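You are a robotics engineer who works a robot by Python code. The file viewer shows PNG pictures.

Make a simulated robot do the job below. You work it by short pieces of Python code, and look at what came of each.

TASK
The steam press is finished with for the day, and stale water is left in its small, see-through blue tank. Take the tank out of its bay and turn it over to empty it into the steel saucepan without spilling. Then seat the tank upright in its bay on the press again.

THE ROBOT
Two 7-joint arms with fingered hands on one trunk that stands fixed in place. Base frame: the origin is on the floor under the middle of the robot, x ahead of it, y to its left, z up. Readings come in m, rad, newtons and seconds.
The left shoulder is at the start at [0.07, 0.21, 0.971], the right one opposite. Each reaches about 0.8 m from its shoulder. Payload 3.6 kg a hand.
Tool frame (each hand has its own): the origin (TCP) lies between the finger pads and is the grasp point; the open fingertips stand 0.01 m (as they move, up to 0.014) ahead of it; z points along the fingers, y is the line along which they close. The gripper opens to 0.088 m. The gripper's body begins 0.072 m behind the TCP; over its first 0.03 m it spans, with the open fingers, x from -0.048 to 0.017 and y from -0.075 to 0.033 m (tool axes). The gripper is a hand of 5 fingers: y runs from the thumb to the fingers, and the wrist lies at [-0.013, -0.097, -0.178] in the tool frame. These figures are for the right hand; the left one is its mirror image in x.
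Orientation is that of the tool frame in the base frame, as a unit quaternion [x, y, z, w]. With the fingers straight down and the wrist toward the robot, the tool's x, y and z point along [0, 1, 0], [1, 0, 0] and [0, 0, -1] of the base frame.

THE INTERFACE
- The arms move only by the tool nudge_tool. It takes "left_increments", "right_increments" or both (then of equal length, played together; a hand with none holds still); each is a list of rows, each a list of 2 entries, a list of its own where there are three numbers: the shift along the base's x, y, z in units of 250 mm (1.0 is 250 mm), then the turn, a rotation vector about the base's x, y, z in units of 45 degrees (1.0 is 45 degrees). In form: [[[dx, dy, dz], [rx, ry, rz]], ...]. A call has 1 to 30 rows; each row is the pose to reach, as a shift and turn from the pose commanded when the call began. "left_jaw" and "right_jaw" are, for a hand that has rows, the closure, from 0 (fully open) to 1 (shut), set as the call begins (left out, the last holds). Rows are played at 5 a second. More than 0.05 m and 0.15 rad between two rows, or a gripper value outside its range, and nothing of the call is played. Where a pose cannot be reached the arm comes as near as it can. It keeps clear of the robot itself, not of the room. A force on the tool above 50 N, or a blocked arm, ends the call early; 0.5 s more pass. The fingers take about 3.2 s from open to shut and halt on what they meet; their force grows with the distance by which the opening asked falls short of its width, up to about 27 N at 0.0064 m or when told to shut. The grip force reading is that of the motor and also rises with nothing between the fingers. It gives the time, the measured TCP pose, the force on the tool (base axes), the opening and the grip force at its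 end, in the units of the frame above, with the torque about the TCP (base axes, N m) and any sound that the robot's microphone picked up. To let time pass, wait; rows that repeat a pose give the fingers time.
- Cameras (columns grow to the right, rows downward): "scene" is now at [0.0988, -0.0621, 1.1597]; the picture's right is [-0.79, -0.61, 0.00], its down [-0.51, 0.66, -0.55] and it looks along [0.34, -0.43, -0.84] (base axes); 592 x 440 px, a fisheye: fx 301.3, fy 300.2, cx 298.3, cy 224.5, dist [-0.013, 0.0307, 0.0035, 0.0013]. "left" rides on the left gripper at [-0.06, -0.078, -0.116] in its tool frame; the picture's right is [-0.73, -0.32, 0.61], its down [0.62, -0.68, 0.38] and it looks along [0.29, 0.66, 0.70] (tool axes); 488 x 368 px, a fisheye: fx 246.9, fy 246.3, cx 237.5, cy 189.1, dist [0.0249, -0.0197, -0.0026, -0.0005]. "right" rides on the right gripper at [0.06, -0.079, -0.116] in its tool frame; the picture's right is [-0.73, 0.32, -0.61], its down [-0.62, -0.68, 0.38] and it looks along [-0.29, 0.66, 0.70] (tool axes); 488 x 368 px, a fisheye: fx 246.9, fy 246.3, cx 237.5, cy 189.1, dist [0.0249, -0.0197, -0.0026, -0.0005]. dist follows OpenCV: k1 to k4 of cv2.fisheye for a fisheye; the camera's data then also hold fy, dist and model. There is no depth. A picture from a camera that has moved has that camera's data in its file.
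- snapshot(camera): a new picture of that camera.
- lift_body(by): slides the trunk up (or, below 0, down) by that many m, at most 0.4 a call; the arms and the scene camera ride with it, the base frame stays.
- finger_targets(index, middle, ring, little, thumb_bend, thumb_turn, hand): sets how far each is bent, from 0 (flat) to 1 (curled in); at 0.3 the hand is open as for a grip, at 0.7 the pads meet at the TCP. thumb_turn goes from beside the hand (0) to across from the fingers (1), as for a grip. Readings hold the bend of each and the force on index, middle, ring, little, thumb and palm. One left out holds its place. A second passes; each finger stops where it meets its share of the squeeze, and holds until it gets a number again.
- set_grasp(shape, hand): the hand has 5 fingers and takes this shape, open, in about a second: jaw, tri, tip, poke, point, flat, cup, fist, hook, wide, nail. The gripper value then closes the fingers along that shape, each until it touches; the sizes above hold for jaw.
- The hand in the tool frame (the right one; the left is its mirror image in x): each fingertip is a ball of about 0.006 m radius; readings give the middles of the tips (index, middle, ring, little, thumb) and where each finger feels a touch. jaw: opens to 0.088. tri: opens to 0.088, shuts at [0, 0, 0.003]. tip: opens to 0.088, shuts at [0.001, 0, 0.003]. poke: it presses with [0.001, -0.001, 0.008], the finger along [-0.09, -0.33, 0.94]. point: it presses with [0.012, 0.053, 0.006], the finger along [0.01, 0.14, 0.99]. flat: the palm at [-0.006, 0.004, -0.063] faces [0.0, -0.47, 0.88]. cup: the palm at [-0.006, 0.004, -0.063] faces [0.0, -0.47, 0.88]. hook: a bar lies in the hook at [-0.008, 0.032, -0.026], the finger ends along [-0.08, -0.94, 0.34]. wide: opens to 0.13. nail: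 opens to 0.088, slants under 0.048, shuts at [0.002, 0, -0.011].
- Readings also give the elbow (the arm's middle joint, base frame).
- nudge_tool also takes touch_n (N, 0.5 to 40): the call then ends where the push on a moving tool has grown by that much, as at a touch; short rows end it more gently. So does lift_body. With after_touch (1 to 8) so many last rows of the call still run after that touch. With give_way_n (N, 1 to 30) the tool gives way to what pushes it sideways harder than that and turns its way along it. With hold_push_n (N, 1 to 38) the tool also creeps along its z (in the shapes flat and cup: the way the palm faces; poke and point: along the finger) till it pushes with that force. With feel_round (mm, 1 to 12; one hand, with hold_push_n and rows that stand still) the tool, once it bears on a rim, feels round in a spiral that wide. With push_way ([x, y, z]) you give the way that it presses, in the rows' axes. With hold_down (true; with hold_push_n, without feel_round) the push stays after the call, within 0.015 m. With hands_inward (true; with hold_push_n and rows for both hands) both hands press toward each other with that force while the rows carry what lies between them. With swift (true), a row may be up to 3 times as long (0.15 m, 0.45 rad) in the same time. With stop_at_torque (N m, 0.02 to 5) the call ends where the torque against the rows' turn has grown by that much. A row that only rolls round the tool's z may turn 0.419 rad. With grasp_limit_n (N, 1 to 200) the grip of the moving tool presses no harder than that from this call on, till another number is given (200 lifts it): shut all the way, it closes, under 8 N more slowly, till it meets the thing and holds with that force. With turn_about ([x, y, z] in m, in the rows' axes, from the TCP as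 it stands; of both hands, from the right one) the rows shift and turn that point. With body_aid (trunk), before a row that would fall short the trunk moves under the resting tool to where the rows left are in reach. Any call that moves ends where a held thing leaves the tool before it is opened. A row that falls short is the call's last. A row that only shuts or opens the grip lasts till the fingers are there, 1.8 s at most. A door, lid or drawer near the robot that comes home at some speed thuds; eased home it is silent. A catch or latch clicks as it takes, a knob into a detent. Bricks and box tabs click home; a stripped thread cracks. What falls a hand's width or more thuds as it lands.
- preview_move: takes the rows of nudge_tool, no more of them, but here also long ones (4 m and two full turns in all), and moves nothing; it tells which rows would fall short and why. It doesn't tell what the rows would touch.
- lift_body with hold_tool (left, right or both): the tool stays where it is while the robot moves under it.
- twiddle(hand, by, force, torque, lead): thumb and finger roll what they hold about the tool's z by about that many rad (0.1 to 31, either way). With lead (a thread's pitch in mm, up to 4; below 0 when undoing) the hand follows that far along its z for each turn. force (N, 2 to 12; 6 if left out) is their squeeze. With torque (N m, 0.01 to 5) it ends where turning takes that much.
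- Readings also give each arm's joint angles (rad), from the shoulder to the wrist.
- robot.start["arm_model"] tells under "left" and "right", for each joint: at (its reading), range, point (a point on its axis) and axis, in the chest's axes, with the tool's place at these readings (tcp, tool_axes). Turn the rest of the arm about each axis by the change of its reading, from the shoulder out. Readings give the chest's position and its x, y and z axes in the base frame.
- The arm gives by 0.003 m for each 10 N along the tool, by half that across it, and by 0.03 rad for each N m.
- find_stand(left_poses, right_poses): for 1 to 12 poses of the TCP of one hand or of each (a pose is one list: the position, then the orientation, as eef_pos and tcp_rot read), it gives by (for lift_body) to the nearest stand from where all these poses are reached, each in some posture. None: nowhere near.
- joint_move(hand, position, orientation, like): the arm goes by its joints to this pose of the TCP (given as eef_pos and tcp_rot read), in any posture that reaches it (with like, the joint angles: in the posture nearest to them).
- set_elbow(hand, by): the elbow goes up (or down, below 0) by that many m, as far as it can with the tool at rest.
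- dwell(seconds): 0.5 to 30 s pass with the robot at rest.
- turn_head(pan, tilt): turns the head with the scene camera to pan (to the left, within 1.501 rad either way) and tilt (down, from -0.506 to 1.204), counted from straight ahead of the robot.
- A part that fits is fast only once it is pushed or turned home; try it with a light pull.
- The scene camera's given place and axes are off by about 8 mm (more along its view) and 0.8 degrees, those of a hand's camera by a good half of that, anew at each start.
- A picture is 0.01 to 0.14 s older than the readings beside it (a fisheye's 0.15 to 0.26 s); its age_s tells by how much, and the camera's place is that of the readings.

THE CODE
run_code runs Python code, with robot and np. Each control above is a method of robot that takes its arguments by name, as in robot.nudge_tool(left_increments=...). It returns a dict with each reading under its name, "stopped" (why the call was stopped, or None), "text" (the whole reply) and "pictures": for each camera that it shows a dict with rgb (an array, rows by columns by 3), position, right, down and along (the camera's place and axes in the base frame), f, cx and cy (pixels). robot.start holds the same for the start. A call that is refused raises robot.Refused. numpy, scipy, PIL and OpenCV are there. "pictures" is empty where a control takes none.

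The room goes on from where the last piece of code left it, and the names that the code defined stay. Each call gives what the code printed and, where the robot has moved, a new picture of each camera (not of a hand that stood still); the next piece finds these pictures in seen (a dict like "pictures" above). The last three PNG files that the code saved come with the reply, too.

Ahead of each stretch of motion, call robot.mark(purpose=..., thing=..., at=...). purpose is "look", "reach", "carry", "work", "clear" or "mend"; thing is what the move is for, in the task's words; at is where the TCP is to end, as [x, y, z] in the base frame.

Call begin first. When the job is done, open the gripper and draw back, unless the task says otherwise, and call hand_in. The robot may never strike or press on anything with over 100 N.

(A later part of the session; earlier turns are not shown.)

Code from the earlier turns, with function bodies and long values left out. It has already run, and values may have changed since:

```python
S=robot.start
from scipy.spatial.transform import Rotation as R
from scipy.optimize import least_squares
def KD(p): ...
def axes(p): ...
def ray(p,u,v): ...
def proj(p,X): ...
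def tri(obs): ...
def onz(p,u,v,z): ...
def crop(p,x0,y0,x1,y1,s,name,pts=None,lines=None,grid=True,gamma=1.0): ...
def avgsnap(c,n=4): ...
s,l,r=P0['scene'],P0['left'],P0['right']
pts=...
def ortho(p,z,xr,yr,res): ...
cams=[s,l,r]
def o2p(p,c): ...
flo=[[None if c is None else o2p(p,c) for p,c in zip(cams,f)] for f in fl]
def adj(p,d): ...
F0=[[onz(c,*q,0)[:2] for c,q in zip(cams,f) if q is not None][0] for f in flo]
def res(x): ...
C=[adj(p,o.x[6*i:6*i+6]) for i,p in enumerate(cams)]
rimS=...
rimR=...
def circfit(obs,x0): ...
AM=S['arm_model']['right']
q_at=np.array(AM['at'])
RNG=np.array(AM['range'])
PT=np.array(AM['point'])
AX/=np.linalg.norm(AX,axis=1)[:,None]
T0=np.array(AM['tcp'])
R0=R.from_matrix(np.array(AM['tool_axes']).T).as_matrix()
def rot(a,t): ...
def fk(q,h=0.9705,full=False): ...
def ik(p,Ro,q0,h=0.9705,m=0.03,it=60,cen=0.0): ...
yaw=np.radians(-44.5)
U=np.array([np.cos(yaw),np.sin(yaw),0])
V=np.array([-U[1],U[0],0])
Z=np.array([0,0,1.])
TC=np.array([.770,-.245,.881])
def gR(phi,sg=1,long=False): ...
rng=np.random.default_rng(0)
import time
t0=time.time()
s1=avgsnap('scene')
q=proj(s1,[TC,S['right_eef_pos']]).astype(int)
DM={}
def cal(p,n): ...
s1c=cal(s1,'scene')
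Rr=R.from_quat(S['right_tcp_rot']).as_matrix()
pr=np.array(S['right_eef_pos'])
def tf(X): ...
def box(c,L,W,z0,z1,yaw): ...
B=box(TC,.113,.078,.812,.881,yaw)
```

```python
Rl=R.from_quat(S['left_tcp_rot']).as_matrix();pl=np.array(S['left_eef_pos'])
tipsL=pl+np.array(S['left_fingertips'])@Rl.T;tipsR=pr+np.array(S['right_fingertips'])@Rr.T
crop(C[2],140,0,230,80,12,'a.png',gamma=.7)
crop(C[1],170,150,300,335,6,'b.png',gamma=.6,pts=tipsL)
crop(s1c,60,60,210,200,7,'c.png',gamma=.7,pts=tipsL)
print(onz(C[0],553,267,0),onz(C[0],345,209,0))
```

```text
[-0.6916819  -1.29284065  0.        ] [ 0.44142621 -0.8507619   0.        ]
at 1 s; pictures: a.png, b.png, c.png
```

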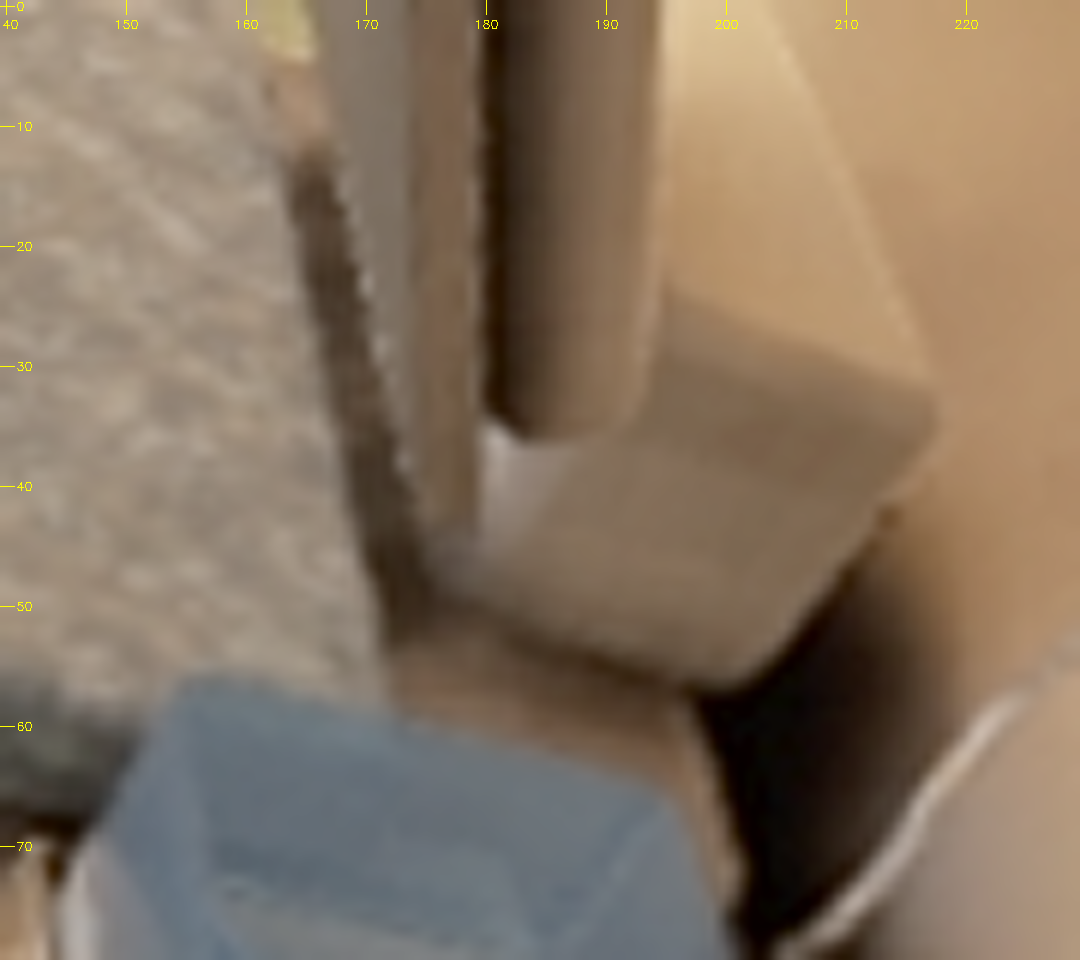

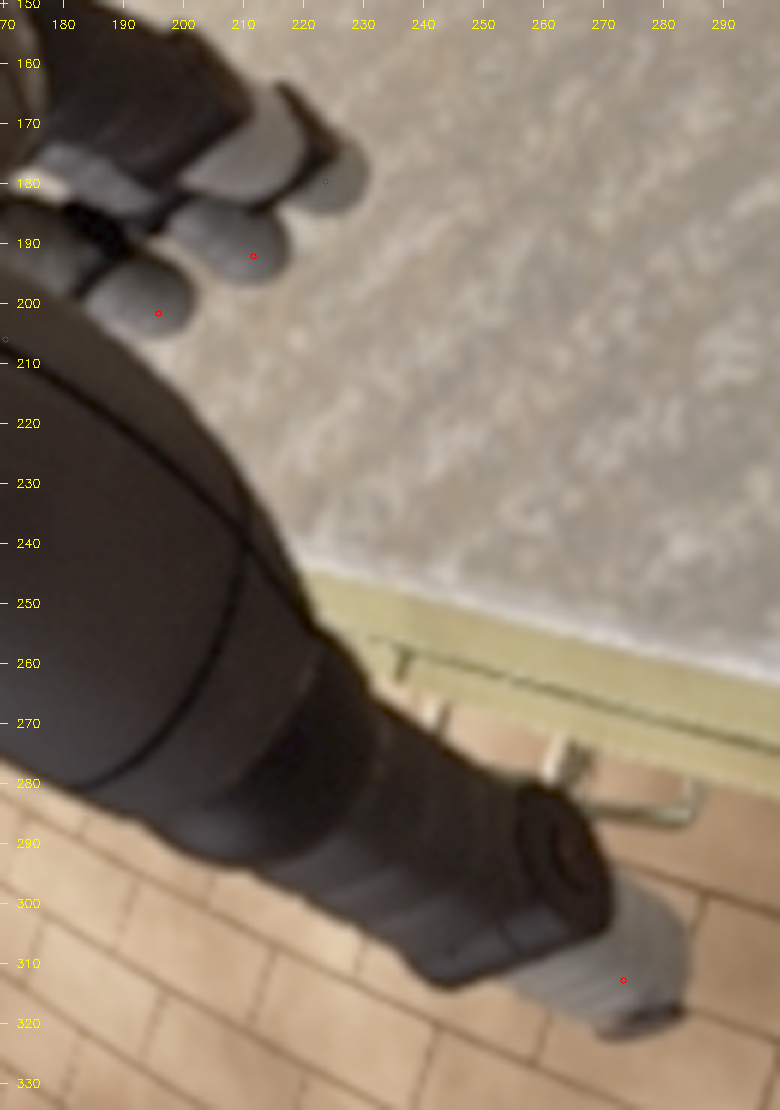

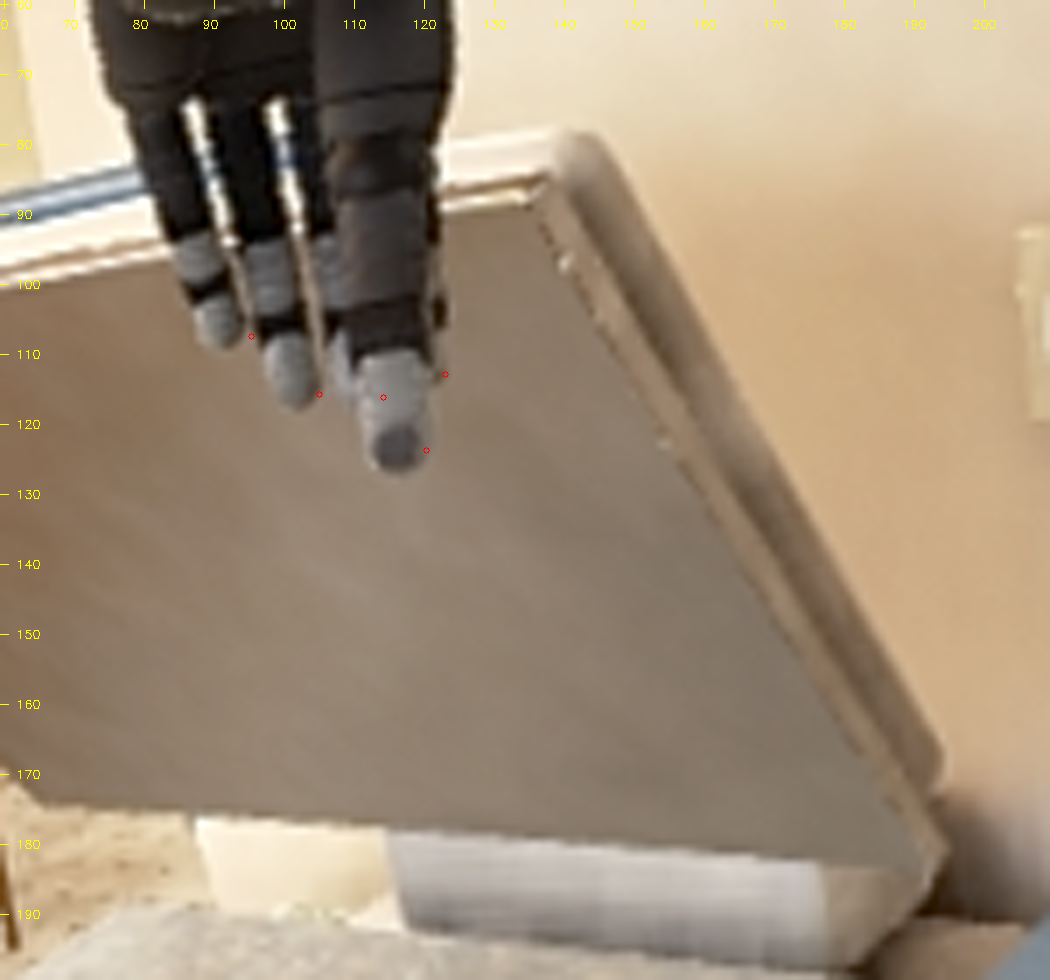

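```python
def mnt(p,d):
    q=dict(p);A=axes(p);q['position']=p['position']+A@d[:3];q['right'],q['down'],q['along']=(A@R.from_rotvec(d[3:]).as_matrix()).T;return q
views=[(s,0),(l,1),(r,2),(s1,0)]
ob={k:list(v)+[None] for k,v in pts.items()}
for k,q in {'ready':(201,239.6),'on':(218,242.4),'power':(198,249.5),'fFL':(194.5,228),'fFR':(229.5,232),'fBR':(249,206.5),'htip':(322,395)}.items():ob[k][3]=q
ob['lidB']=[None,(327,117),(175,45),(191,184)];ob['lidT']=[None,(204,86),None,(135,88.5)]
ob['socket']=[None,None,(269,44),(232,120)];ob['switch']=[None,None,(418,77),(344,34)]
known=[(2,tipsR[i],q) for i,q in((0,(247.5,176.5)),(1,(261.5,189)),(2,(277,198)),(4,(198,310)))]+\
[(1,tipsL[i],q) for i,q in((0,(224,178.5)),(1,(211,190.3)),(2,(195.3,199.3)),(4,(274,311)))]+\
[(3,tipsR[i],q) for i,q in((0,(399,129)),(1,(404.5,129.5)),(2,(410.5,126.5)),(4,(457.5,149)))]+\
[(3,tipsL[i],q) for i,q in((2,(101.5,114.3)),(3,(91.5,106)),(4,(116,122)))]
def BA():
    names=list(ob)
    X0=[tri([(v[0],*q) for v,q in zip(views,ob[k]) if q is not None])[0] for k in names]
    def res(x):
        cs=[mnt(p,x[6*i:6*i+6]) for p,i in views];e=[]
        for i in range(3):
            k=1 if i==0 else .55
            e+=list(x[6*i:6*i+3]/(np.array([.005,.005,.008])*k))+list(x[6*i+3:6*i+6]/(np.radians(.6)*k))
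        X=x[18:18+3*len(names)].reshape(-1,3);F=x[18+3*len(names):].reshape(-1,2)
        for k,Xi in zip(names,X):
            sg=.4 if k in('ready','on','power') else 1.2
            for c,q in zip(cs,ob[k]):
                if q is not None:e+=list((proj(c,Xi)[0]-q)/sg)
        for f,Fi in zip(flo,F):
            for c,q in zip(cs,f):
                if q is not None:e+=list((proj(c,[*Fi,0])[0]-q)/.7)
        for i,Xi,q in known:e+=list((proj(cs[i],Xi)[0]-q)/1.)
        return np.array(e)
    o=least_squares(res,np.r_[np.zeros(18),np.ravel(X0),np.ravel(F0)],loss='soft_l1')
    print(o.cost,o.x[:18].reshape(3,6).round(4),o.fun[-2*len(known):].round(1))
    return o.x[:18].reshape(3,6),dict(zip(names,o.x[18:18+3*len(names)].reshape(-1,3)))
MD,XP=BA()
def cal(p,n):return mnt(p,MD[('scene','left','right').index(n)])
for k in XP:print(k,XP[k].round(4),tf(XP[k]))
C=[mnt(p,MD[i]) for p,i in views]
print('pan',circfit([(C[0],rimS),(C[2],rimR)],[.45,-.5,.55,.08]))
# outline fit of a rounded box
from scipy.spatial import ConvexHull
def rbox(L,W,rc,n=6):
    P=[]
    for k,(a,b) in enumerate(((1,1),(-1,1),(-1,-1),(1,-1))):
        for t in np.linspace(0,np.pi/2,n)+k*np.pi/2:P.append([a*(L/2-rc)+rc*np.cos(t),b*(W/2-rc)+rc*np.sin(t),0])
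    return np.array(P)
def sd(c,P,qs):
    H=ConvexHull(proj(c,P));return (np.array(qs)@H.equations[:,:2].T+H.equations[:,2]).max(1)
sil=[(0,[(98,91),(105,80),(110,73.3),(118,70.6),(130,67.5),(137.5,66.8),(141,76),(144,85),(94,100),(97,106.5),(101,114.5)]),
(1,[(344,105),(343,118),(341.3,138),(346,99.2),(352,96.8),(372,94.8),(379,94.2),(383,96),(385.7,104),(388.2,120),(388.3,135),(387.7,155),(344,151),(347.5,158)]),
(2,[(151,62.5),(148,68.5),(155,56.5),(163,57),(178,61),(190,64.3),(195,66.5),(198,73.5),(201,82),(201.7,87),(197,93),(192.5,99)]),
(3,[(200,200.5),(207,193.5),(213,187.8),(223,185.3),(235,186.2),(242.5,187.5),(244,196),(244.8,204),(195.8,206),(197,215),(198.5,223)])]
def tankpts(x):
    P=rbox(x[3],x[4],x[6])@R.from_rotvec([0,0,x[5]]).as_matrix().T+[x[0],x[1],0];return np.r_[P+x[2]*Z,P+.812*Z]
o=least_squares(lambda x:np.concatenate([sd(C[i],tankpts(x),q) for i,q in sil]+[[(x[6]-.008)/.005]]),[.77,-.245,.881,.113,.08,yaw,.008],x_scale=.01)
print(o.x.round(4),np.degrees(o.x[5]),o.fun.round(1));TX=o.x
```

```text
23.52849410327457 [[ 0.0082 -0.0005 -0.0039 -0.0112 -0.0094 -0.0187]
 [-0.0002 -0.0005  0.0008 -0.0043  0.0095  0.    ]
 [ 0.0025  0.002   0.0019  0.0046 -0.0007 -0.0037]] [ 1.5  0.2 -0.5 -0.3 -1.   0.7  0.3 -0.3 -0.4 -0.5  0.5  0.2  0.3  0.7
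 -0.6 -0.   0.4 -0.5 -0.  -0.7 -0.4  0.2 -0.2 -1.   1.1 -0.1  1.4 -0.
  1.   0.4]
ready [ 0.7138 -0.168   0.8077] [-0.0941  0.0155  0.8077]
on [ 0.6826 -0.2003  0.8073] [-0.0937 -0.0294  0.8073]
power [ 0.6759 -0.1504  0.8101] [-0.1334  0.0015  0.8101]
tFL [ 0.7564 -0.1781  0.8759] [-0.0566  0.0382  0.8759]
tFR [ 0.7028 -0.2348  0.8733] [-0.0551 -0.0398  0.8733]
tBR [ 0.7829 -0.3142  0.8773] [ 0.0577 -0.0404  0.8773]
tBL [ 0.8404 -0.2586  0.8761] [0.0597 0.0397 0.8761]
fFL [ 0.7589 -0.1654  0.8171] [-0.0637  0.049   0.8171]
fFR [ 0.6918 -0.2337  0.8163] [-0.0637 -0.0468  0.8163]
fBR [ 0.7817 -0.3248  0.819 ] [ 0.0642 -0.0487  0.819 ]
cabBR [ 0.8469 -0.4033  0.7629] [ 0.1657 -0.059   0.7629]
cabFR [ 0.5034 -0.0696  0.7624] [-0.3131 -0.0618  0.7624]
htip [ 0.3558 -0.2754  0.545 ] [-0.2741 -0.312   0.545 ]
hroot [ 0.4323 -0.4273  0.5183] [-0.1131 -0.3667  0.5183]
lidB [ 0.8052 -0.1908  0.9081] [-0.0129  0.0633  0.9081]
lidT [ 0.6966 -0.0856  1.1668] [-0.1641  0.0622  1.1668]
socket [ 0.9401 -0.3534  1.0194] [0.1973 0.0419 1.0194]
switch [ 0.714  -0.5594  1.2587] [ 0.1804 -0.2635  1.2587]
pan (array([ 0.4725, -0.5054,  0.5371,  0.088 ]), np.float64(0.005943969959456119))
[ 0.7717 -0.2459  0.8753  0.1188  0.0823 -0.7887  0.0093] -45.19016370297886 [-0.5 -0.1  0.2  0.4  0.5  0.   0.1 -0.1 -0.5 -0.2 -0.1  0.6  0.2 -0.3
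 -0.1  0.2  0.3  0.2 -0.   0.4 -0.2  0.1 -0.1  0.7  0.8  0.1 -0.1 -0.5
  0.1 -0.  -0.2 -0.6 -0.6 -0.1 -0.4 -0.3 -0.1 -0.4 -0.1 -0.1  0.2  0.4
  0.   0.   0.1 -0.3  0.1  0.1  0.3]
at 1 s; pictures: none, as the robot has not moved
```

```python
yaw=np.radians(-45.0);U=np.array([np.cos(yaw),np.sin(yaw),0]);V=np.array([-U[1],U[0],0])
TC=np.array([.7715,-.2459,.8755]);PAN=np.array([.473,-.504,.538])
for phi in (55,60,65,68,70,73):
    for du in (0,-.008,-.016):
        q,e=ik(TC+du*U-.012*Z,gR(phi),q_at,cen=.1,m=.0)
        print(phi,du,round(e,4),q.round(2),fk(q,full=True)[2][3].round(3))
# pour search
phi=66;G=np.array([-.008,0,-.012]);Bt=np.array([U,V,Z]).T;Rg=Bt.T@gR(phi)  # tool in tank frame
def pourpose(delta,psi,th,lipw,corner):
    d=np.array([np.cos(np.radians(delta)),np.sin(np.radians(delta)),0]);a=np.cross(Z,d)
    Rt=rot(Z,np.radians(psi-delta))@rot(a,np.radians(th))
    lip=np.array([corner[0]*.055,corner[1]*.038,0])
    return lipw+Rt@(G-lip),Rt@Rg,Rt
t0=time.time()
for delta,corner in ((-45,(1,-1)),(-25,(1,-1)),(45,(1,1)),(135,(-1,1)),(-135,(-1,-1))):
  for h in (.97,.82):
    row=[]
    for psi in range(-180,180,30):
        q=ik(TC-.012*Z,gR(60),q_at,cen=.1)[0];mx=-1
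        for th in range(0,181,15):
            p,Ro,_=pourpose(delta,psi,th,PAN+.07*Z,corner)
            q,e=ik(p,Ro,q,h,it=30,cen=.1)
            if e>2e-3:break
            mx=th
        row.append(mx)
    print(delta,h,row)
print(time.time()-t0)
```

```text
55 0 0.0401 [-1.15  2.57  0.91  1.16  1.65 -0.5  -0.31] [ 0.323 -0.358  1.065]
55 -0.008 0.037 [-1.15  2.57  0.92  1.18  1.61 -0.51 -0.28] [ 0.323 -0.357  1.066]
55 -0.016 0.034 [-1.15  2.57  0.93  1.2   1.58 -0.53 -0.24] [ 0.323 -0.357  1.066]
60 0 0.0445 [-1.15  2.57  0.91  1.12  1.83 -0.53 -0.43] [ 0.323 -0.358  1.065]
60 -0.008 0.0411 [-1.15  2.57  0.93  1.14  1.79 -0.54 -0.4 ] [ 0.323 -0.357  1.066]
60 -0.016 0.0379 [-1.15  2.57  0.94  1.16  1.76 -0.55 -0.36] [ 0.323 -0.357  1.066]
65 0 0.0497 [-1.15  2.57  0.91  1.09  1.99 -0.56 -0.53] [ 0.323 -0.358  1.065]
65 -0.008 0.0461 [-1.15  2.57  0.92  1.1   1.96 -0.57 -0.5 ] [ 0.323 -0.357  1.066]
65 -0.016 0.0427 [-1.15  2.57  0.93  1.12  1.93 -0.58 -0.47] [ 0.323 -0.357  1.066]
68 0 0.0531 [-1.15  2.57  0.91  1.06  2.08 -0.59 -0.59] [ 0.323 -0.358  1.065]
68 -0.008 0.0494 [-1.15  2.57  0.92  1.08  2.05 -0.59 -0.55] [ 0.323 -0.358  1.066]
68 -0.016 0.0459 [-1.15  2.57  0.93  1.1   2.02 -0.6  -0.52] [ 0.323 -0.357  1.066]
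70 0 0.0555 [-1.15  2.57  0.91  1.05  2.13 -0.6  -0.61] [ 0.323 -0.358  1.065]
70 -0.008 0.0518 [-1.15  2.57  0.92  1.07  2.1  -0.61 -0.58] [ 0.323 -0.358  1.066]
70 -0.016 0.0482 [-1.15  2.57  0.93  1.08  2.08 -0.61 -0.55] [ 0.323 -0.357  1.066]
73 0 0.0594 [-1.15  2.57  0.9   1.03  2.21 -0.63 -0.65] [ 0.323 -0.358  1.065]
73 -0.008 0.0555 [-1.15  2.57  0.91  1.05  2.18 -0.63 -0.63] [ 0.323 -0.358  1.065]
73 -0.016 0.0518 [-1.15  2.57  0.92  1.06  2.16 -0.64 -0.6 ] [ 0.323 -0.357  1.066]
-45 0.97 [-1, -1, -1, 30, -1, -1, -1, -1, -1, -1, -1, -1]
-45 0.82 [120, 180, 180, 75, 30, -1, -1, -1, -1, -1, -1, -1]
-25 0.97 [-1, -1, -1, 45, 30, -1, -1, -1, -1, -1, -1, -1]
-25 0.82 [180, 180, 180, 90, 45, 15, 0, -1, -1, -1, -1, -1]
45 0.97 [-1, -1, -1, -1, -1, 45, 45, -1, -1, -1, -1, -1]
45 0.82 [-1, -1, 90, 75, 60, 45, 45, 60, -1, -1, -1, -1]
135 0.97 [-1, -1, -1, -1, -1, -1, -1, 30, 45, -1, -1, -1]
135 0.82 [-1, -1, -1, -1, -1, 15, 30, 60, 75, 90, 180, -1]
-135 0.97 [-1, -1, -1, -1, -1, -1, -1, -1, -1, -1, -1, -1]
-135 0.82 [105, 75, 0, -1, -1, -1, -1, 0, 15, 30, 30, 120]
3.0650360584259033
at 1 s; pictures: none, as the robot has not moved
```

```python
sols=[]
for k in range(40):
    q,e=ik(TC-.008*U-.012*Z,gR(62),rng.uniform(*RNG.T),cen=.02,it=80)
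    if e<1e-3:sols.append(q)
for q in sorted(sols,key=lambda q:(q[5]>0,q[2])):print(q.round(2),fk(q,full=True)[2][3].round(3))
for phi in (60,64,67,70,73):
  for du in (0,-.008,-.016):
    pose=list(TC+du*U-.012*Z)+list(R.from_matrix(gR(phi)).as_quat())
    o=robot.find_stand(right_poses=[pose]);print(phi,du,o['text'][:150].replace('\n',' '))
```

```text
[ 1.88  0.36 -2.25  0.71  2.22 -0.66 -0.75] [ 0.356 -0.295  1.044]
[ 1.81  0.4  -2.02  0.71  1.96 -0.73 -0.69] [ 0.357 -0.304  1.03 ]
[ 1.57  0.41 -1.28  0.71  1.31 -0.97 -0.67] [ 0.362 -0.308  0.979]
[ 1.53  0.4  -1.15  0.71  1.21 -1.01 -0.69] [ 0.363 -0.305  0.971]
[ 1.43  0.34 -0.82  0.71  0.94 -1.11 -0.75] [ 0.366 -0.292  0.95 ]
[ 1.41  0.32 -0.73  0.71  0.87 -1.13 -0.77] [ 0.367 -0.288  0.946]
[ 1.36  0.26 -0.5   0.71  0.68 -1.19 -0.83] [ 0.369 -0.274  0.935]
[ 1.41 -0.14  0.71  0.71 -0.37 -1.25 -1.28] [ 0.375 -0.185  0.943]
[ 1.72 -0.26  1.73  0.71 -1.21 -1.01 -1.55] [ 0.371 -0.16   1.012]
[ 1.9  -0.17  2.32  0.71 -1.74 -0.81 -1.57] [ 0.366 -0.178  1.051]
[ 1.89  0.35 -2.3   0.71 -0.88  0.65  2.37] [ 0.356 -0.294  1.047]
[ 1.58  0.42 -1.33  0.71 -1.79  0.95  2.48] [ 0.361 -0.309  0.982]
[ 1.57  0.41 -1.29  0.71 -1.82  0.96  2.47] [ 0.362 -0.308  0.98 ]
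[ 1.6  -0.26  1.38  0.71  2.22  1.11  1.66] [ 0.373 -0.16   0.986]
[ 1.88 -0.19  2.24  0.71  1.48  0.83  1.57] [ 0.366 -0.174  1.046]
[ 1.88 -0.19  2.26  0.71  1.46  0.83  1.57] [ 0.366 -0.175  1.047]
[ 1.9  -0.17  2.32  0.71  1.4   0.8   1.57] [ 0.365 -0.178  1.051]
60 0 by: None
60 -0.008 by: None
60 -0.016 by: 0.0
64 0 by: None
64 -0.008 by: None
64 -0.016 by: None
67 0 by: None
67 -0.008 by: None
67 -0.016 by: None
70 0 by: None
70 -0.008 by: None
70 -0.016 by: None
73 0 by: None
73 -0.008 by: None
73 -0.016 by: None
at 1 s; pictures: scene
```

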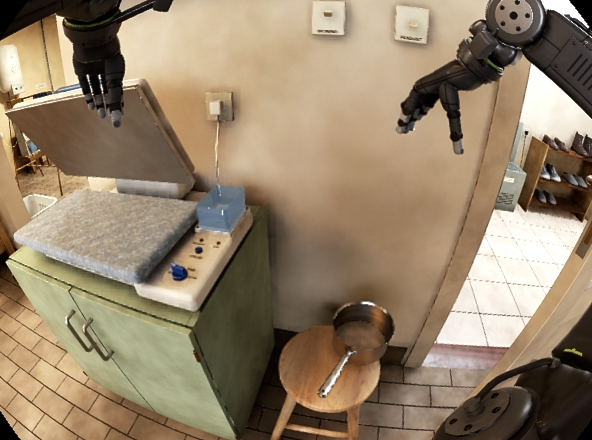

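```python
for e4 in (.035,.2,.3,.4,.5,.6,.7,.8,.9,1.0):
    q=q_at.copy();q[3]=e4;ps=fk(q,full=True)[2];print(e4,np.linalg.norm(ps[5]-ps[1]).round(4),end='; ')
print()
def rows_from(p0,R0_,poses): return [[list(map(float,(p-p0)/.25)),list(map(float,R.from_matrix(Rm@R0_.T).as_rotvec()/(np.pi/4)))] for p,Rm in poses]
qg0=np.array([1.57,.41,-1.28,.71,1.31,-.97,-.67])
for phi in (55,60,64,67,70):
  for du in (0,-.008,-.016):
    p=TC+du*U-.012*Z
    q,e=ik(p,gR(phi),qg0);ps=fk(q,full=True)[2]
    o=robot.preview_move(right_increments=rows_from(pr,Rr,[(p,gR(phi))]))
    print(phi,du,q.round(2),round(e,4),np.linalg.norm(ps[5]-ps[1]).round(4),o['text'][:420].replace('\n',' '))
```

```text
0.035 0.5989; 0.2 0.6008; 0.3 0.6; 0.4 0.5977; 0.5 0.5938; 0.6 0.5885; 0.7 0.5817; 0.8 0.5735; 0.9 0.5638; 1.0 0.5527; 
55 0 [ 1.56  0.46 -1.33  0.82  1.2  -0.89 -0.59] 0.0 0.5718 right hand would fall short: row 1 (row 1: joint 1, 2 at its end (1 is at the shoulder); short by 0.05 m and 0.087 rad; another posture of the arm reaches the last pose; with body_aid the robot looks for a place from which the rows are in reach) right fingertips at the last pose, as now bent (base frame): [[0.804, -0.208, 0.86], [0.813, -0.216, 0.867], [0.82, -0.222, 0.878], [0.819, -0.225, 0.898], [0.736, -0.28, 0.8
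55 -0.008 [ 1.56  0.48 -1.35  0.88  1.18 -0.9  -0.54] 0.0001 0.5657 right hand would fall short: row 1 (row 1: joint 1, 2 at its end (1 is at the shoulder); short by 0.047 m and 0.087 rad; another posture of the arm reaches the last pose; with body_aid the robot looks for a place from which the rows are in reach) right fingertips at the last pose, as now bent (base frame): [[0.798, -0.202, 0.86], [0.807, -0.21, 0.867], [0.814, -0.217, 0.878], [0.814, -0.219, 0.898], [0.73, -0.275, 0.
55 -0.016 [ 1.56  0.5  -1.36  0.94  1.16 -0.91 -0.49] 0.0 0.5599 right hand would fall short: row 1 (row 1: joint 1, 2 at its end (1 is at the shoulder); short by 0.043 m and 0.087 rad; another posture of the arm reaches the last pose; with body_aid the robot looks for a place from which the rows are in reach) right fingertips at the last pose, as now bent (base frame): [[0.792, -0.196, 0.86], [0.801, -0.204, 0.867], [0.808, -0.211, 0.878], [0.808, -0.214, 0.898], [0.725, -0.269, 
60 0 [ 1.57  0.41 -1.29  0.69  1.3  -0.94 -0.69] 0.0 0.5828 right hand would fall short: row 1 (row 1: joint 1, 2 at its end (1 is at the shoulder); short by 0.056 m and 0.105 rad; another posture of the arm reaches the last pose; with body_aid the robot looks for a place from which the rows are in reach) right fingertips at the last pose, as now bent (base frame): [[0.803, -0.207, 0.86], [0.813, -0.216, 0.867], [0.82, -0.223, 0.876], [0.821, -0.227, 0.896], [0.736, -0.28, 0.
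60 -0.008 [ 1.56  0.44 -1.3   0.76  1.27 -0.95 -0.63] 0.0 0.5767 right hand would fall short: row 1 (row 1: joint 1, 2 at its end (1 is at the shoulder); short by 0.051 m and 0.087 rad; another posture of the arm reaches the last pose; with body_aid the robot looks for a place from which the rows are in reach) right fingertips at the last pose, as now bent (base frame): [[0.798, -0.202, 0.86], [0.807, -0.21, 0.867], [0.815, -0.217, 0.876], [0.816, -0.221, 0.896], [0.73, -0.274, 0.
60 -0.016 [ 1.56  0.46 -1.31  0.83  1.25 -0.96 -0.58] 0.0 0.5707 right hand would fall short: row 1 (row 1: joint 1, 2 at its end (1 is at the shoulder); short by 0.047 m and 0.087 rad; another posture of the arm reaches the last pose; with body_aid the robot looks for a place from which the rows are in reach) right fingertips at the last pose, as now bent (base frame): [[0.792, -0.196, 0.86], [0.802, -0.204, 0.867], [0.809, -0.212, 0.876], [0.81, -0.216, 0.896], [0.725, -0.269, 0
64 0 [ 1.58  0.35 -1.25  0.54  1.37 -0.98 -0.79] 0.0 0.5919 right hand would fall short: row 1 (row 1: joint 1, 2 at its end (1 is at the shoulder); short by 0.061 m and 0.105 rad; another posture of the arm reaches the last pose; with body_aid the robot looks for a place from which the rows are in reach) right fingertips at the last pose, as now bent (base frame): [[0.803, -0.207, 0.861], [0.813, -0.216, 0.866], [0.821, -0.224, 0.875], [0.823, -0.228, 0.895], [0.736, -0.28, 
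64 -0.008 [ 1.57  0.39 -1.26  0.64  1.35 -0.99 -0.71] 0.0001 0.5858 right hand would fall short: row 1 (row 1: joint 1, 2 at its end (1 is at the shoulder); short by 0.057 m and 0.105 rad; another posture of the arm reaches the last pose; with body_aid the robot looks for a place from which the rows are in reach) right fingertips at the last pose, as now bent (base frame): [[0.797, -0.202, 0.861], [0.807, -0.21, 0.866], [0.815, -0.218, 0.875], [0.817, -0.223, 0.895], [0.73, -0.274, 0
64 -0.016 [ 1.57  0.42 -1.27  0.72  1.33 -0.99 -0.65] 0.0002 0.5798 right hand would fall short: row 1 (row 1: joint 1, 2 at its end (1 is at the shoulder); short by 0.052 m and 0.105 rad; another posture of the arm reaches the last pose; with body_aid the robot looks for a place from which the rows are in reach) right fingertips at the last pose, as now bent (base frame): [[0.792, -0.196, 0.861], [0.802, -0.204, 0.866], [0.81, -0.212, 0.875], [0.812, -0.217, 0.895], [0.725, -0.269, 
67 0 [ 1.61  0.27 -1.21  0.36  1.43 -1.01 -0.89] 0.0002 0.5988 right hand would fall short: row 1 (row 1: joint 1, 2 at its end (1 is at the shoulder); short by 0.066 m and 0.122 rad; another posture of the arm reaches the last pose; with body_aid the robot looks for a place from which the rows are in reach) right fingertips at the last pose, as now bent (base frame): [[0.803, -0.207, 0.861], [0.813, -0.216, 0.865], [0.821, -0.224, 0.874], [0.824, -0.23, 0.893], [0.736, -0.28, 0
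67 -0.008 [ 1.59  0.34 -1.23  0.52  1.4  -1.02 -0.78] 0.0001 0.5928 right hand would fall short: row 1 (row 1: joint 1, 2 at its end (1 is at the shoulder); short by 0.061 m and 0.105 rad; another posture of the arm reaches the last pose; with body_aid the robot looks for a place from which the rows are in reach) right fingertips at the last pose, as now bent (base frame): [[0.797, -0.201, 0.861], [0.807, -0.21, 0.865], [0.816, -0.218, 0.874], [0.818, -0.224, 0.893], [0.73, -0.274, 0
67 -0.016 [ 1.58  0.38 -1.25  0.63  1.38 -1.02 -0.71] 0.0001 0.5867 right hand would fall short: row 1 (row 1: joint 1, 2 at its end (1 is at the shoulder); short by 0.057 m and 0.105 rad; another posture of the arm reaches the last pose; with body_aid the robot looks for a place from which the rows are in reach) right fingertips at the last pose, as now bent (base frame): [[0.792, -0.196, 0.861], [0.802, -0.204, 0.865], [0.81, -0.213, 0.874], [0.813, -0.218, 0.893], [0.725, -0.269, 
70 0 [ 1.64  0.2  -1.19  0.19  1.48 -1.04 -0.98] 0.0046 0.6008 right hand would fall short: row 1 (row 1: joint 1, 2 at its end (1 is at the shoulder); short by 0.07 m and 0.105 rad; the last pose is in reach with the trunk moved by 0.05 m; with body_aid the robot looks for a place from which the rows are in reach) right fingertips at the last pose, as now bent (base frame): [[0.803, -0.207, 0.861], [0.813, -0.216, 0.865], [0.822, -0.224, 0.873], [0.825, -0.231, 0.892], [0.736, 
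70 -0.008 [ 1.62  0.25 -1.2   0.31  1.46 -1.05 -0.91] 0.0001 0.5999 right hand would fall short: row 1 (row 1: joint 1, 2 at its end (1 is at the shoulder); short by 0.065 m and 0.105 rad; another posture of the arm reaches the last pose; with body_aid the robot looks for a place from which the rows are in reach) right fingertips at the last pose, as now bent (base frame): [[0.797, -0.201, 0.861], [0.807, -0.21, 0.865], [0.816, -0.219, 0.873], [0.819, -0.225, 0.892], [0.73, -0.274, 0
70 -0.016 [ 1.59  0.33 -1.22  0.5   1.43 -1.05 -0.78] 0.0001 0.5938 right hand would fall short: row 1 (row 1: joint 1, 2 at its end (1 is at the shoulder); short by 0.061 m and 0.087 rad; another posture of the arm reaches the last pose; with body_aid the robot looks for a place from which the rows are in reach) right fingertips at the last pose, as now bent (base frame): [[0.792, -0.196, 0.861], [0.802, -0.204, 0.865], [0.81, -0.213, 0.873], [0.814, -0.219, 0.892], [0.725, -0.269,
at 1 s; pictures: scene
```

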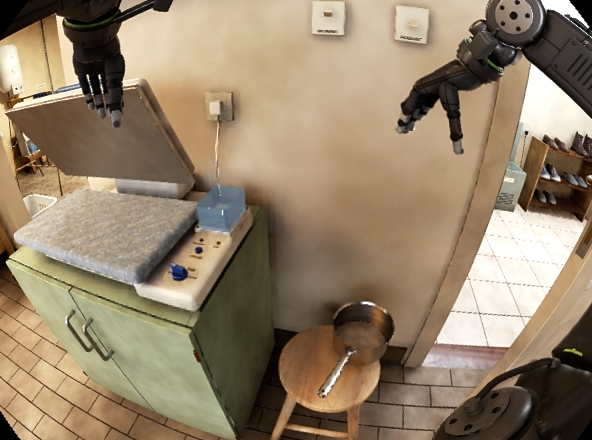

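```python
phi=62;G=np.array([-.010,0,-.015]);Bt=np.array([U,V,Z]).T;Rg=Bt.T@gR(phi)
SPH=np.array([[-.014,.01,-.07,.035],[-.014,-.015,-.085,.038],[-.013,-.045,-.11,.042],[-.013,-.07,-.143,.047],[-.013,-.097,-.178,.058],[.064,-.088,-.126,.035],[0,-.05,0,.008],[0,-.035,-.04,.012],[-.01,.05,0,.02]])
def dcyl(X,c,r,z0,z1):
    a=np.hypot(X[:,0]-c[0],X[:,1]-c[1])-r;b=np.maximum(z0-X[:,2],X[:,2]-z1)
    return np.hypot(np.maximum(a,0),np.maximum(b,0))+np.minimum(np.maximum(a,b),0)
def dseg(X,a,b):
    t=np.clip((X-a)@(b-a)/((b-a)@(b-a)),0,1);return np.linalg.norm(X-a-t[:,None]*(b-a),axis=1)
def dbox(Y,lo,hi):
    d=np.maximum(np.array(lo)-Y,Y-np.array(hi));return np.linalg.norm(np.maximum(d,0),axis=1)+np.minimum(d.max(1),0)
def env(X,rad):
    Y=np.c_[(X-TC)@U,(X-TC)@V,X[:,2]]
    D={'pan':dcyl(X,PAN,.09,.44,.54),'handle':dseg(X,XP['htip'],XP['hroot'])-.012,'stool':dcyl(X,[.463,-.387],.15,0,.446),'wall':.175-Y[:,0],'press':dbox(Y,[-.32,-.062,0],[.17,.7,.812]),'lid':dbox(Y,[-.17,.062,.905],[.04,.6,1.2])}
    return {k:round(float((v-rad).min()),3) for k,v in D.items()}
def body(q,h):
    p,Ro,ps,_=fk(q,h,True)
    return np.r_[p+SPH[:,:3]@Ro.T,np.linspace(ps[3],ps[5],6)],np.r_[SPH[:,3],np.full(6,.055)]
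PRE=TC-.03*U-.02*V+.05*Z
qpre,e=ik(PRE,gR(phi),qg0);print(qpre.round(2),e)
for t in np.linspace(0,1,11):
    q=q_at+(qpre-q_at)*t;p=fk(q)[0];print(round(t,1),tf(p),dseg(p[None],pr,PRE).round(3),env(*body(q,.97)))
rb=rbox(.117,.081,.009);rb=np.concatenate([np.linspace(rb[i],rb[(i+1)%24],5) for i in range(24)]);TP=np.concatenate([rb-k*Z for k in np.linspace(0,.069,5)])
def lipw(th,psi):
    d=np.array([np.cos(np.radians(psi)),np.sin(np.radians(psi)),0])
    return PAN+Z*np.interp(th,[0,20,40,65,85,105,125,150],[.095,.083,.066,.043,.032,.035,.06,.11])+d*np.interp(th,[0,60,100,150],[-.012,-.016,-.012,-.02])
for h in (.88,.84,.80):
  for psi in (-110,-120,-130,-140):
    q=qpre.copy();Q=[];E=[];cl=[];ct=[]
    for th in range(0,151,10):
        p,Ro,Rt=pourpose(-45,psi,th,lipw(th,psi),(1,-1));q,e=ik(p,Ro,q,h,cen=.03,it=30);Q.append(q);E.append(e)
        cl.append(min(env(*body(q,h)).values()));ct.append(min(env(p+(TP-G)@Rt.T,0).values()))
    Q=np.array(Q);print(h,psi,'err',round(max(E),3),'min',Q.min(0).round(2),'max',Q.max(0).round(2),min(cl),np.argmin(cl)*10,min(ct))
```

```text
[ 1.66  0.52 -1.28  0.92  1.3  -1.1  -0.54] 2.0301536333330772e-05
0.0 [-0.1654 -0.4164  1.1058] [0.005] {'pan': 0.545, 'handle': 0.548, 'stool': 0.639, 'wall': 0.278, 'press': 0.419, 'lid': 0.43}
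0.1 [-0.1175 -0.439   1.0799] [0.054] {'pan': 0.522, 'handle': 0.534, 'stool': 0.616, 'wall': 0.23, 'press': 0.422, 'lid': 0.453}
0.2 [-0.0742 -0.444   1.0419] [0.107] {'pan': 0.486, 'handle': 0.504, 'stool': 0.58, 'wall': 0.187, 'press': 0.405, 'lid': 0.458}
0.3 [-0.0376 -0.4285  0.9982] [0.148] {'pan': 0.442, 'handle': 0.463, 'stool': 0.536, 'wall': 0.151, 'press': 0.368, 'lid': 0.442}
0.4 [-0.0096 -0.3928  0.9555] [0.174] {'pan': 0.398, 'handle': 0.418, 'stool': 0.492, 'wall': 0.125, 'press': 0.315, 'lid': 0.404}
0.5 [ 0.0082 -0.3406  0.9195] [0.182] {'pan': 0.362, 'handle': 0.382, 'stool': 0.456, 'wall': 0.109, 'press': 0.25, 'lid': 0.349}
0.6 [ 0.0156 -0.2773  0.8941] [0.172] {'pan': 0.337, 'handle': 0.364, 'stool': 0.431, 'wall': 0.104, 'press': 0.178, 'lid': 0.282}
0.7 [ 0.0134 -0.209   0.8813] [0.146] {'pan': 0.329, 'handle': 0.367, 'stool': 0.419, 'wall': 0.111, 'press': 0.11, 'lid': 0.21}
0.8 [ 0.0037 -0.141   0.8821] [0.107] {'pan': 0.346, 'handle': 0.371, 'stool': 0.422, 'wall': 0.129, 'press': 0.064, 'lid': 0.139}
0.9 [-0.0114 -0.0773  0.8967] [0.058] {'pan': 0.386, 'handle': 0.378, 'stool': 0.443, 'wall': 0.151, 'press': 0.071, 'lid': 0.071}
1.0 [-0.03   -0.02    0.9255] [0.] {'pan': 0.423, 'handle': 0.396, 'stool': 0.484, 'wall': 0.176, 'press': 0.098, 'lid': 0.012}
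0.88 -110 err 0.093 min [ 1.03  1.51 -2.54  1.29  0.7  -1.06 -1.38] max [ 2.94  2.54 -1.44  2.04  2.83 -0.15  0.34] 0.061 100 0.01
0.88 -120 err 0.002 min [-0.17  1.05 -2.54  1.26  0.15 -0.92  0.52] max [ 2.14  1.75 -0.32  2.01  1.39  1.38  1.58] 0.018 150 0.01
0.88 -130 err 0.09 min [ 1.05  1.34 -2.54  1.45 -1.24 -1.07  0.66] max [ 2.81  2.54 -1.45  1.99  0.61  0.76  2.97] 0.063 60 0.01
0.88 -140 err 0.107 min [ 0.92  1.26 -2.54  1.64 -1.07 -1.2   0.77] max [ 2.69  2.54 -1.45  2.05  0.67  0.66  2.97] 0.062 70 0.01
0.84 -110 err 0.079 min [ 1.16  1.55 -2.54  1.37  0.84 -0.99 -1.26] max [ 2.94  2.54 -1.43  2.08  2.83 -0.2   0.23] 0.048 120 0.01
0.84 -120 err 0.0 min [-0.28  1.17 -2.03  1.41  0.75 -0.99  0.43] max [ 1.5   1.73 -0.26  2.04  1.4   1.38  1.51] 0.018 150 0.01
0.84 -130 err 0.069 min [ 1.18  1.37 -2.54  1.59 -1.32 -1.14  0.58] max [ 2.84  2.54 -1.44  2.02  0.7   0.66  2.97] 0.06 100 0.01
0.84 -140 err 0.085 min [ 1.13  1.28 -2.54  1.74 -1.11 -1.26  0.7 ] max [ 2.73  2.54 -1.45  2.03  0.82  0.61  2.97] 0.06 70 0.01
0.8 -110 err 0.066 min [ 1.27  1.56 -2.54  1.43  0.96 -0.93 -1.14] max [ 2.94  2.54 -1.39  2.1   2.83 -0.3   0.14] 0.04 120 0.01
0.8 -120 err 0.083 min [ 1.24  1.47 -2.54  1.53  0.86 -1.07 -0.9 ] max [ 2.94  2.54 -1.4   2.06  2.83 -0.07  0.46] 0.036 120 0.01
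0.8 -130 err 0.044 min [ 1.28  1.38 -2.54  1.68 -0.33 -1.21  0.51] max [ 2.37  2.06 -1.41  2.05  1.74  1.38  2.03] 0.034 120 0.01
0.8 -140 err 0.064 min [ 1.27  1.3  -2.54  1.82 -1.5  -1.33  0.64] max [ 2.78  2.54 -1.43  2.06  0.95  0.56  2.97] 0.055 110 0.01
at 1 s; pictures: none, as the robot has not moved
```

```python
PRE=TC-.035*U-.05*V+.07*Z
qpre,e=ik(PRE,gR(phi),[1.5,.5,-1.0,1.0,1.1,-1.15,-.5]);print(qpre.round(2),e)
for t in np.linspace(.6,1,5):
    q=q_at+(qpre-q_at)*t;print(tf(fk(q)[0]),env(*body(q,.97)))
def show(o):
    print(o['stopped'],{k:o[k] for k in o if k.startswith('right') or k in('t','chest position')})
    for ln in o['text'].split('\n'):
        if not ln.startswith(('left','right_','chest','trunk','head','t:')):print('  >',ln)
robot.mark(purpose='reach',thing='blue tank',at=list(map(float,PRE)))
o=robot.set_grasp(shape='wide',hand='right');show(o)
o=robot.joint_move(hand='right',position=list(map(float,PRE)),orientation=list(map(float,R.from_matrix(gR(phi)).as_quat())),like=list(map(float,qpre)));show(o)
r2=avgsnap('right');s2=avgsnap('scene');o2=o
B=box(TC,.117,.081,.807,.8755,yaw)
crop(cal(r2,'right'),60,70,330,330,4,'a.png',lines=B)
```

```text
[ 1.55  0.57 -1.    1.07  1.13 -1.27 -0.54] 5.7639049489970764e-05
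[ 0.0102 -0.3059  0.9214] {'pan': 0.365, 'handle': 0.387, 'stool': 0.459, 'wall': 0.112, 'press': 0.216, 'lid': 0.31}
[ 0.0113 -0.2425  0.9096] {'pan': 0.354, 'handle': 0.382, 'stool': 0.444, 'wall': 0.116, 'press': 0.154, 'lid': 0.243}
[ 0.0035 -0.1763  0.9097] {'pan': 0.364, 'handle': 0.367, 'stool': 0.445, 'wall': 0.13, 'press': 0.106, 'lid': 0.173}
[-0.0122 -0.1112  0.9219] {'pan': 0.377, 'handle': 0.367, 'stool': 0.458, 'wall': 0.152, 'press': 0.096, 'lid': 0.105}
[-0.035  -0.05    0.9455] {'pan': 0.4, 'handle': 0.377, 'stool': 0.481, 'wall': 0.181, 'press': 0.118, 'lid': 0.042}
None {'t': 2.2, 'right_eef_pos': [0.362, -0.4258, 1.1027], 'right_tcp_rot': [0.707, 0.708, 0.0, -0.002], 'right_contact_force': [0.4, 0.5, -0.3], 'right_moment': [0.0, 0.02, 0.0], 'right_width': 0.12, 'right_grasp_force': 0.0, 'right_shape': 'wide', 'right_bend': [0.12, 0.16, 0.15, 0.05, 0.0, 1.0], 'right_finger forces': [0.0, 0.0, 0.0, 0.0, 0.0, 0.0], 'right_fingertips': [[0.0048, 0.0693, -0.009], [-0.0085, 0.07, -0.0101], [-0.0223, 0.0685, -0.0126], [-0.0377, 0.0617, -0.0271], [-0.0001, -0.0696, -0.0119]], 'right_joint angles': [0.503, 2.147, 0.086, 1.737, 2.128, -1.412, 0.187], 'right_elbow': [0.016, -0.4655, 1.1316], 'chest position': [0.0014, -0.0015, 0.9705]}
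None {'t': 5.2, 'right_eef_pos': [0.7121, -0.2579, 0.945], 'right_tcp_rot': [0.371, 0.897, -0.092, 0.221], 'right_contact_force': [1.2, -0.2, 0.9], 'right_moment': [0.03, 0.0, -0.02], 'right_width': 0.1295, 'right_grasp_force': 0.0, 'right_shape': 'wide', 'right_bend': [0.13, 0.15, 0.12, 0.0, 0.0, 1.0], 'right_finger forces': [0.0, 0.0, 0.0, 0.1, 0.1, 0.0], 'right_fingertips': [[0.0053, 0.0707, -0.0112], [-0.0089, 0.0707, -0.0105], [-0.0228, 0.0717, -0.0155], [-0.0395, 0.0658, -0.0322], [0.0, -0.071, -0.013]], 'right_joint angles': [1.531, 0.567, -0.946, 1.089, 1.087, -1.302, -0.546], 'right_elbow': [0.3428, -0.3555, 0.9771], 'chest position': [0.0027, -0.0008, 0.9705]}
at 5 s; pictures: scene, right, a.png
```

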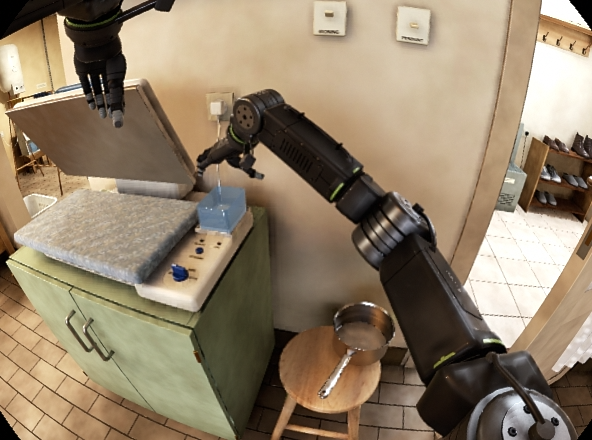

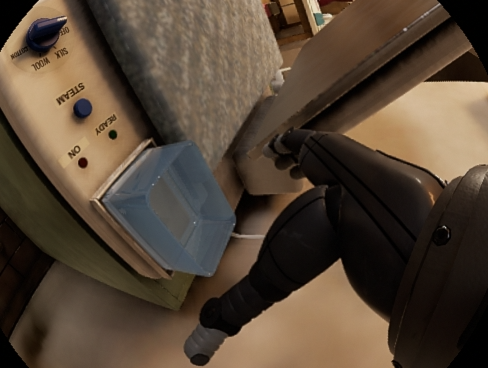

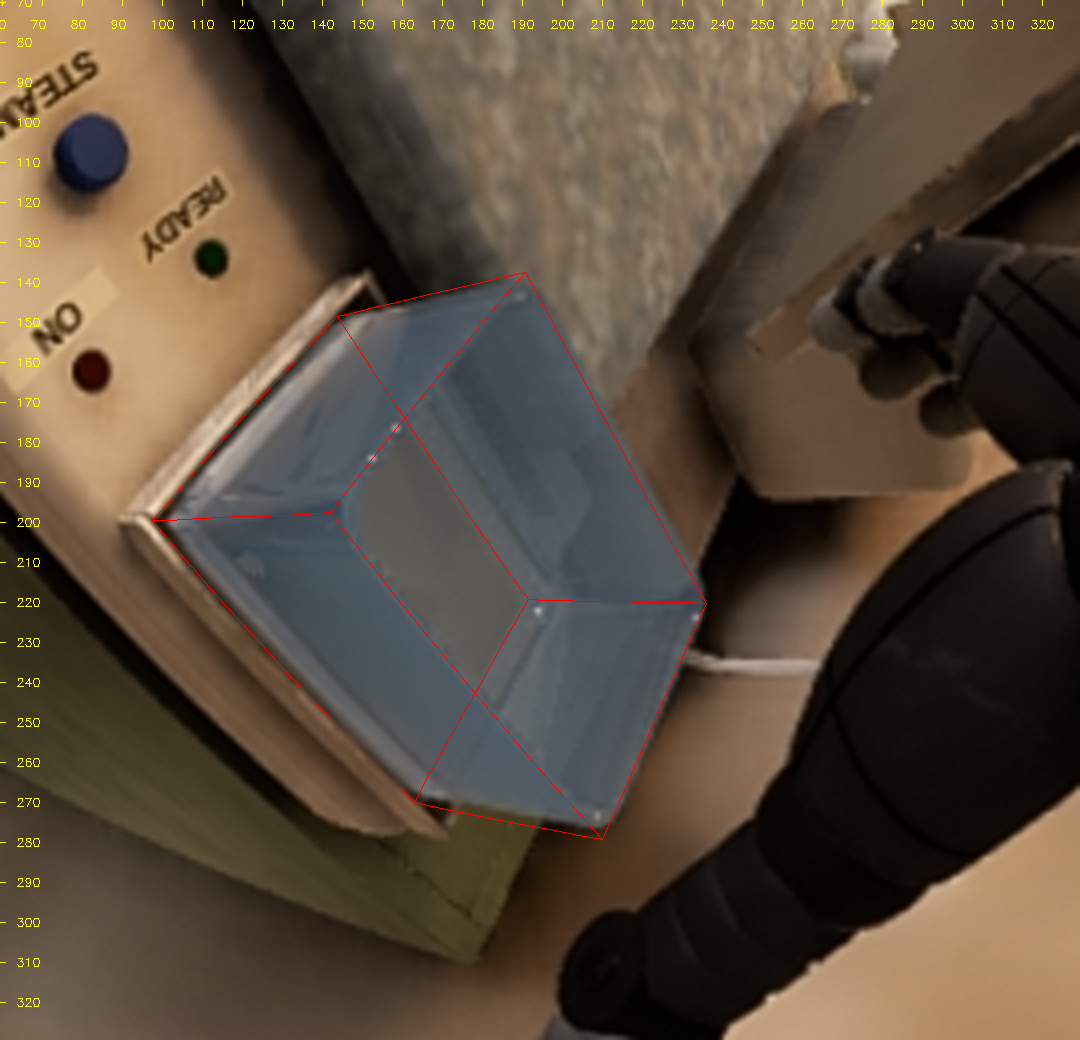

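```python
p2=np.array(o2['right_eef_pos']);R2=R.from_quat(o2['right_tcp_rot']).as_matrix()
tips2=p2+np.array(o2['right_fingertips'])@R2.T
crop(cal(r2,'right'),80,125,260,290,7,'a.png',gamma=.8)
crop(cal(r2,'right'),170,120,330,368,5,'b.png',gamma=.6,pts=tips2)
print({a:b for a,b in r2.items() if a!='rgb'})
```

```text
{'position': array([ 0.5811, -0.237 ,  1.019 ]), 'right': array([ 0.4823, -0.0291,  0.8755]), 'down': array([ 0.0341, -0.9981, -0.052 ]), 'along': array([ 0.8754,  0.055 , -0.4803]), 'f': 246.9, 'cx': 237.5, 'cy': 189.1, 'fy': 246.3, 'dist': array([ 0.0249, -0.0197, -0.0026, -0.0005]), 'model': 'fisheye', 'age_s': 0.198}
at 5 s; pictures: a.png, b.png
```

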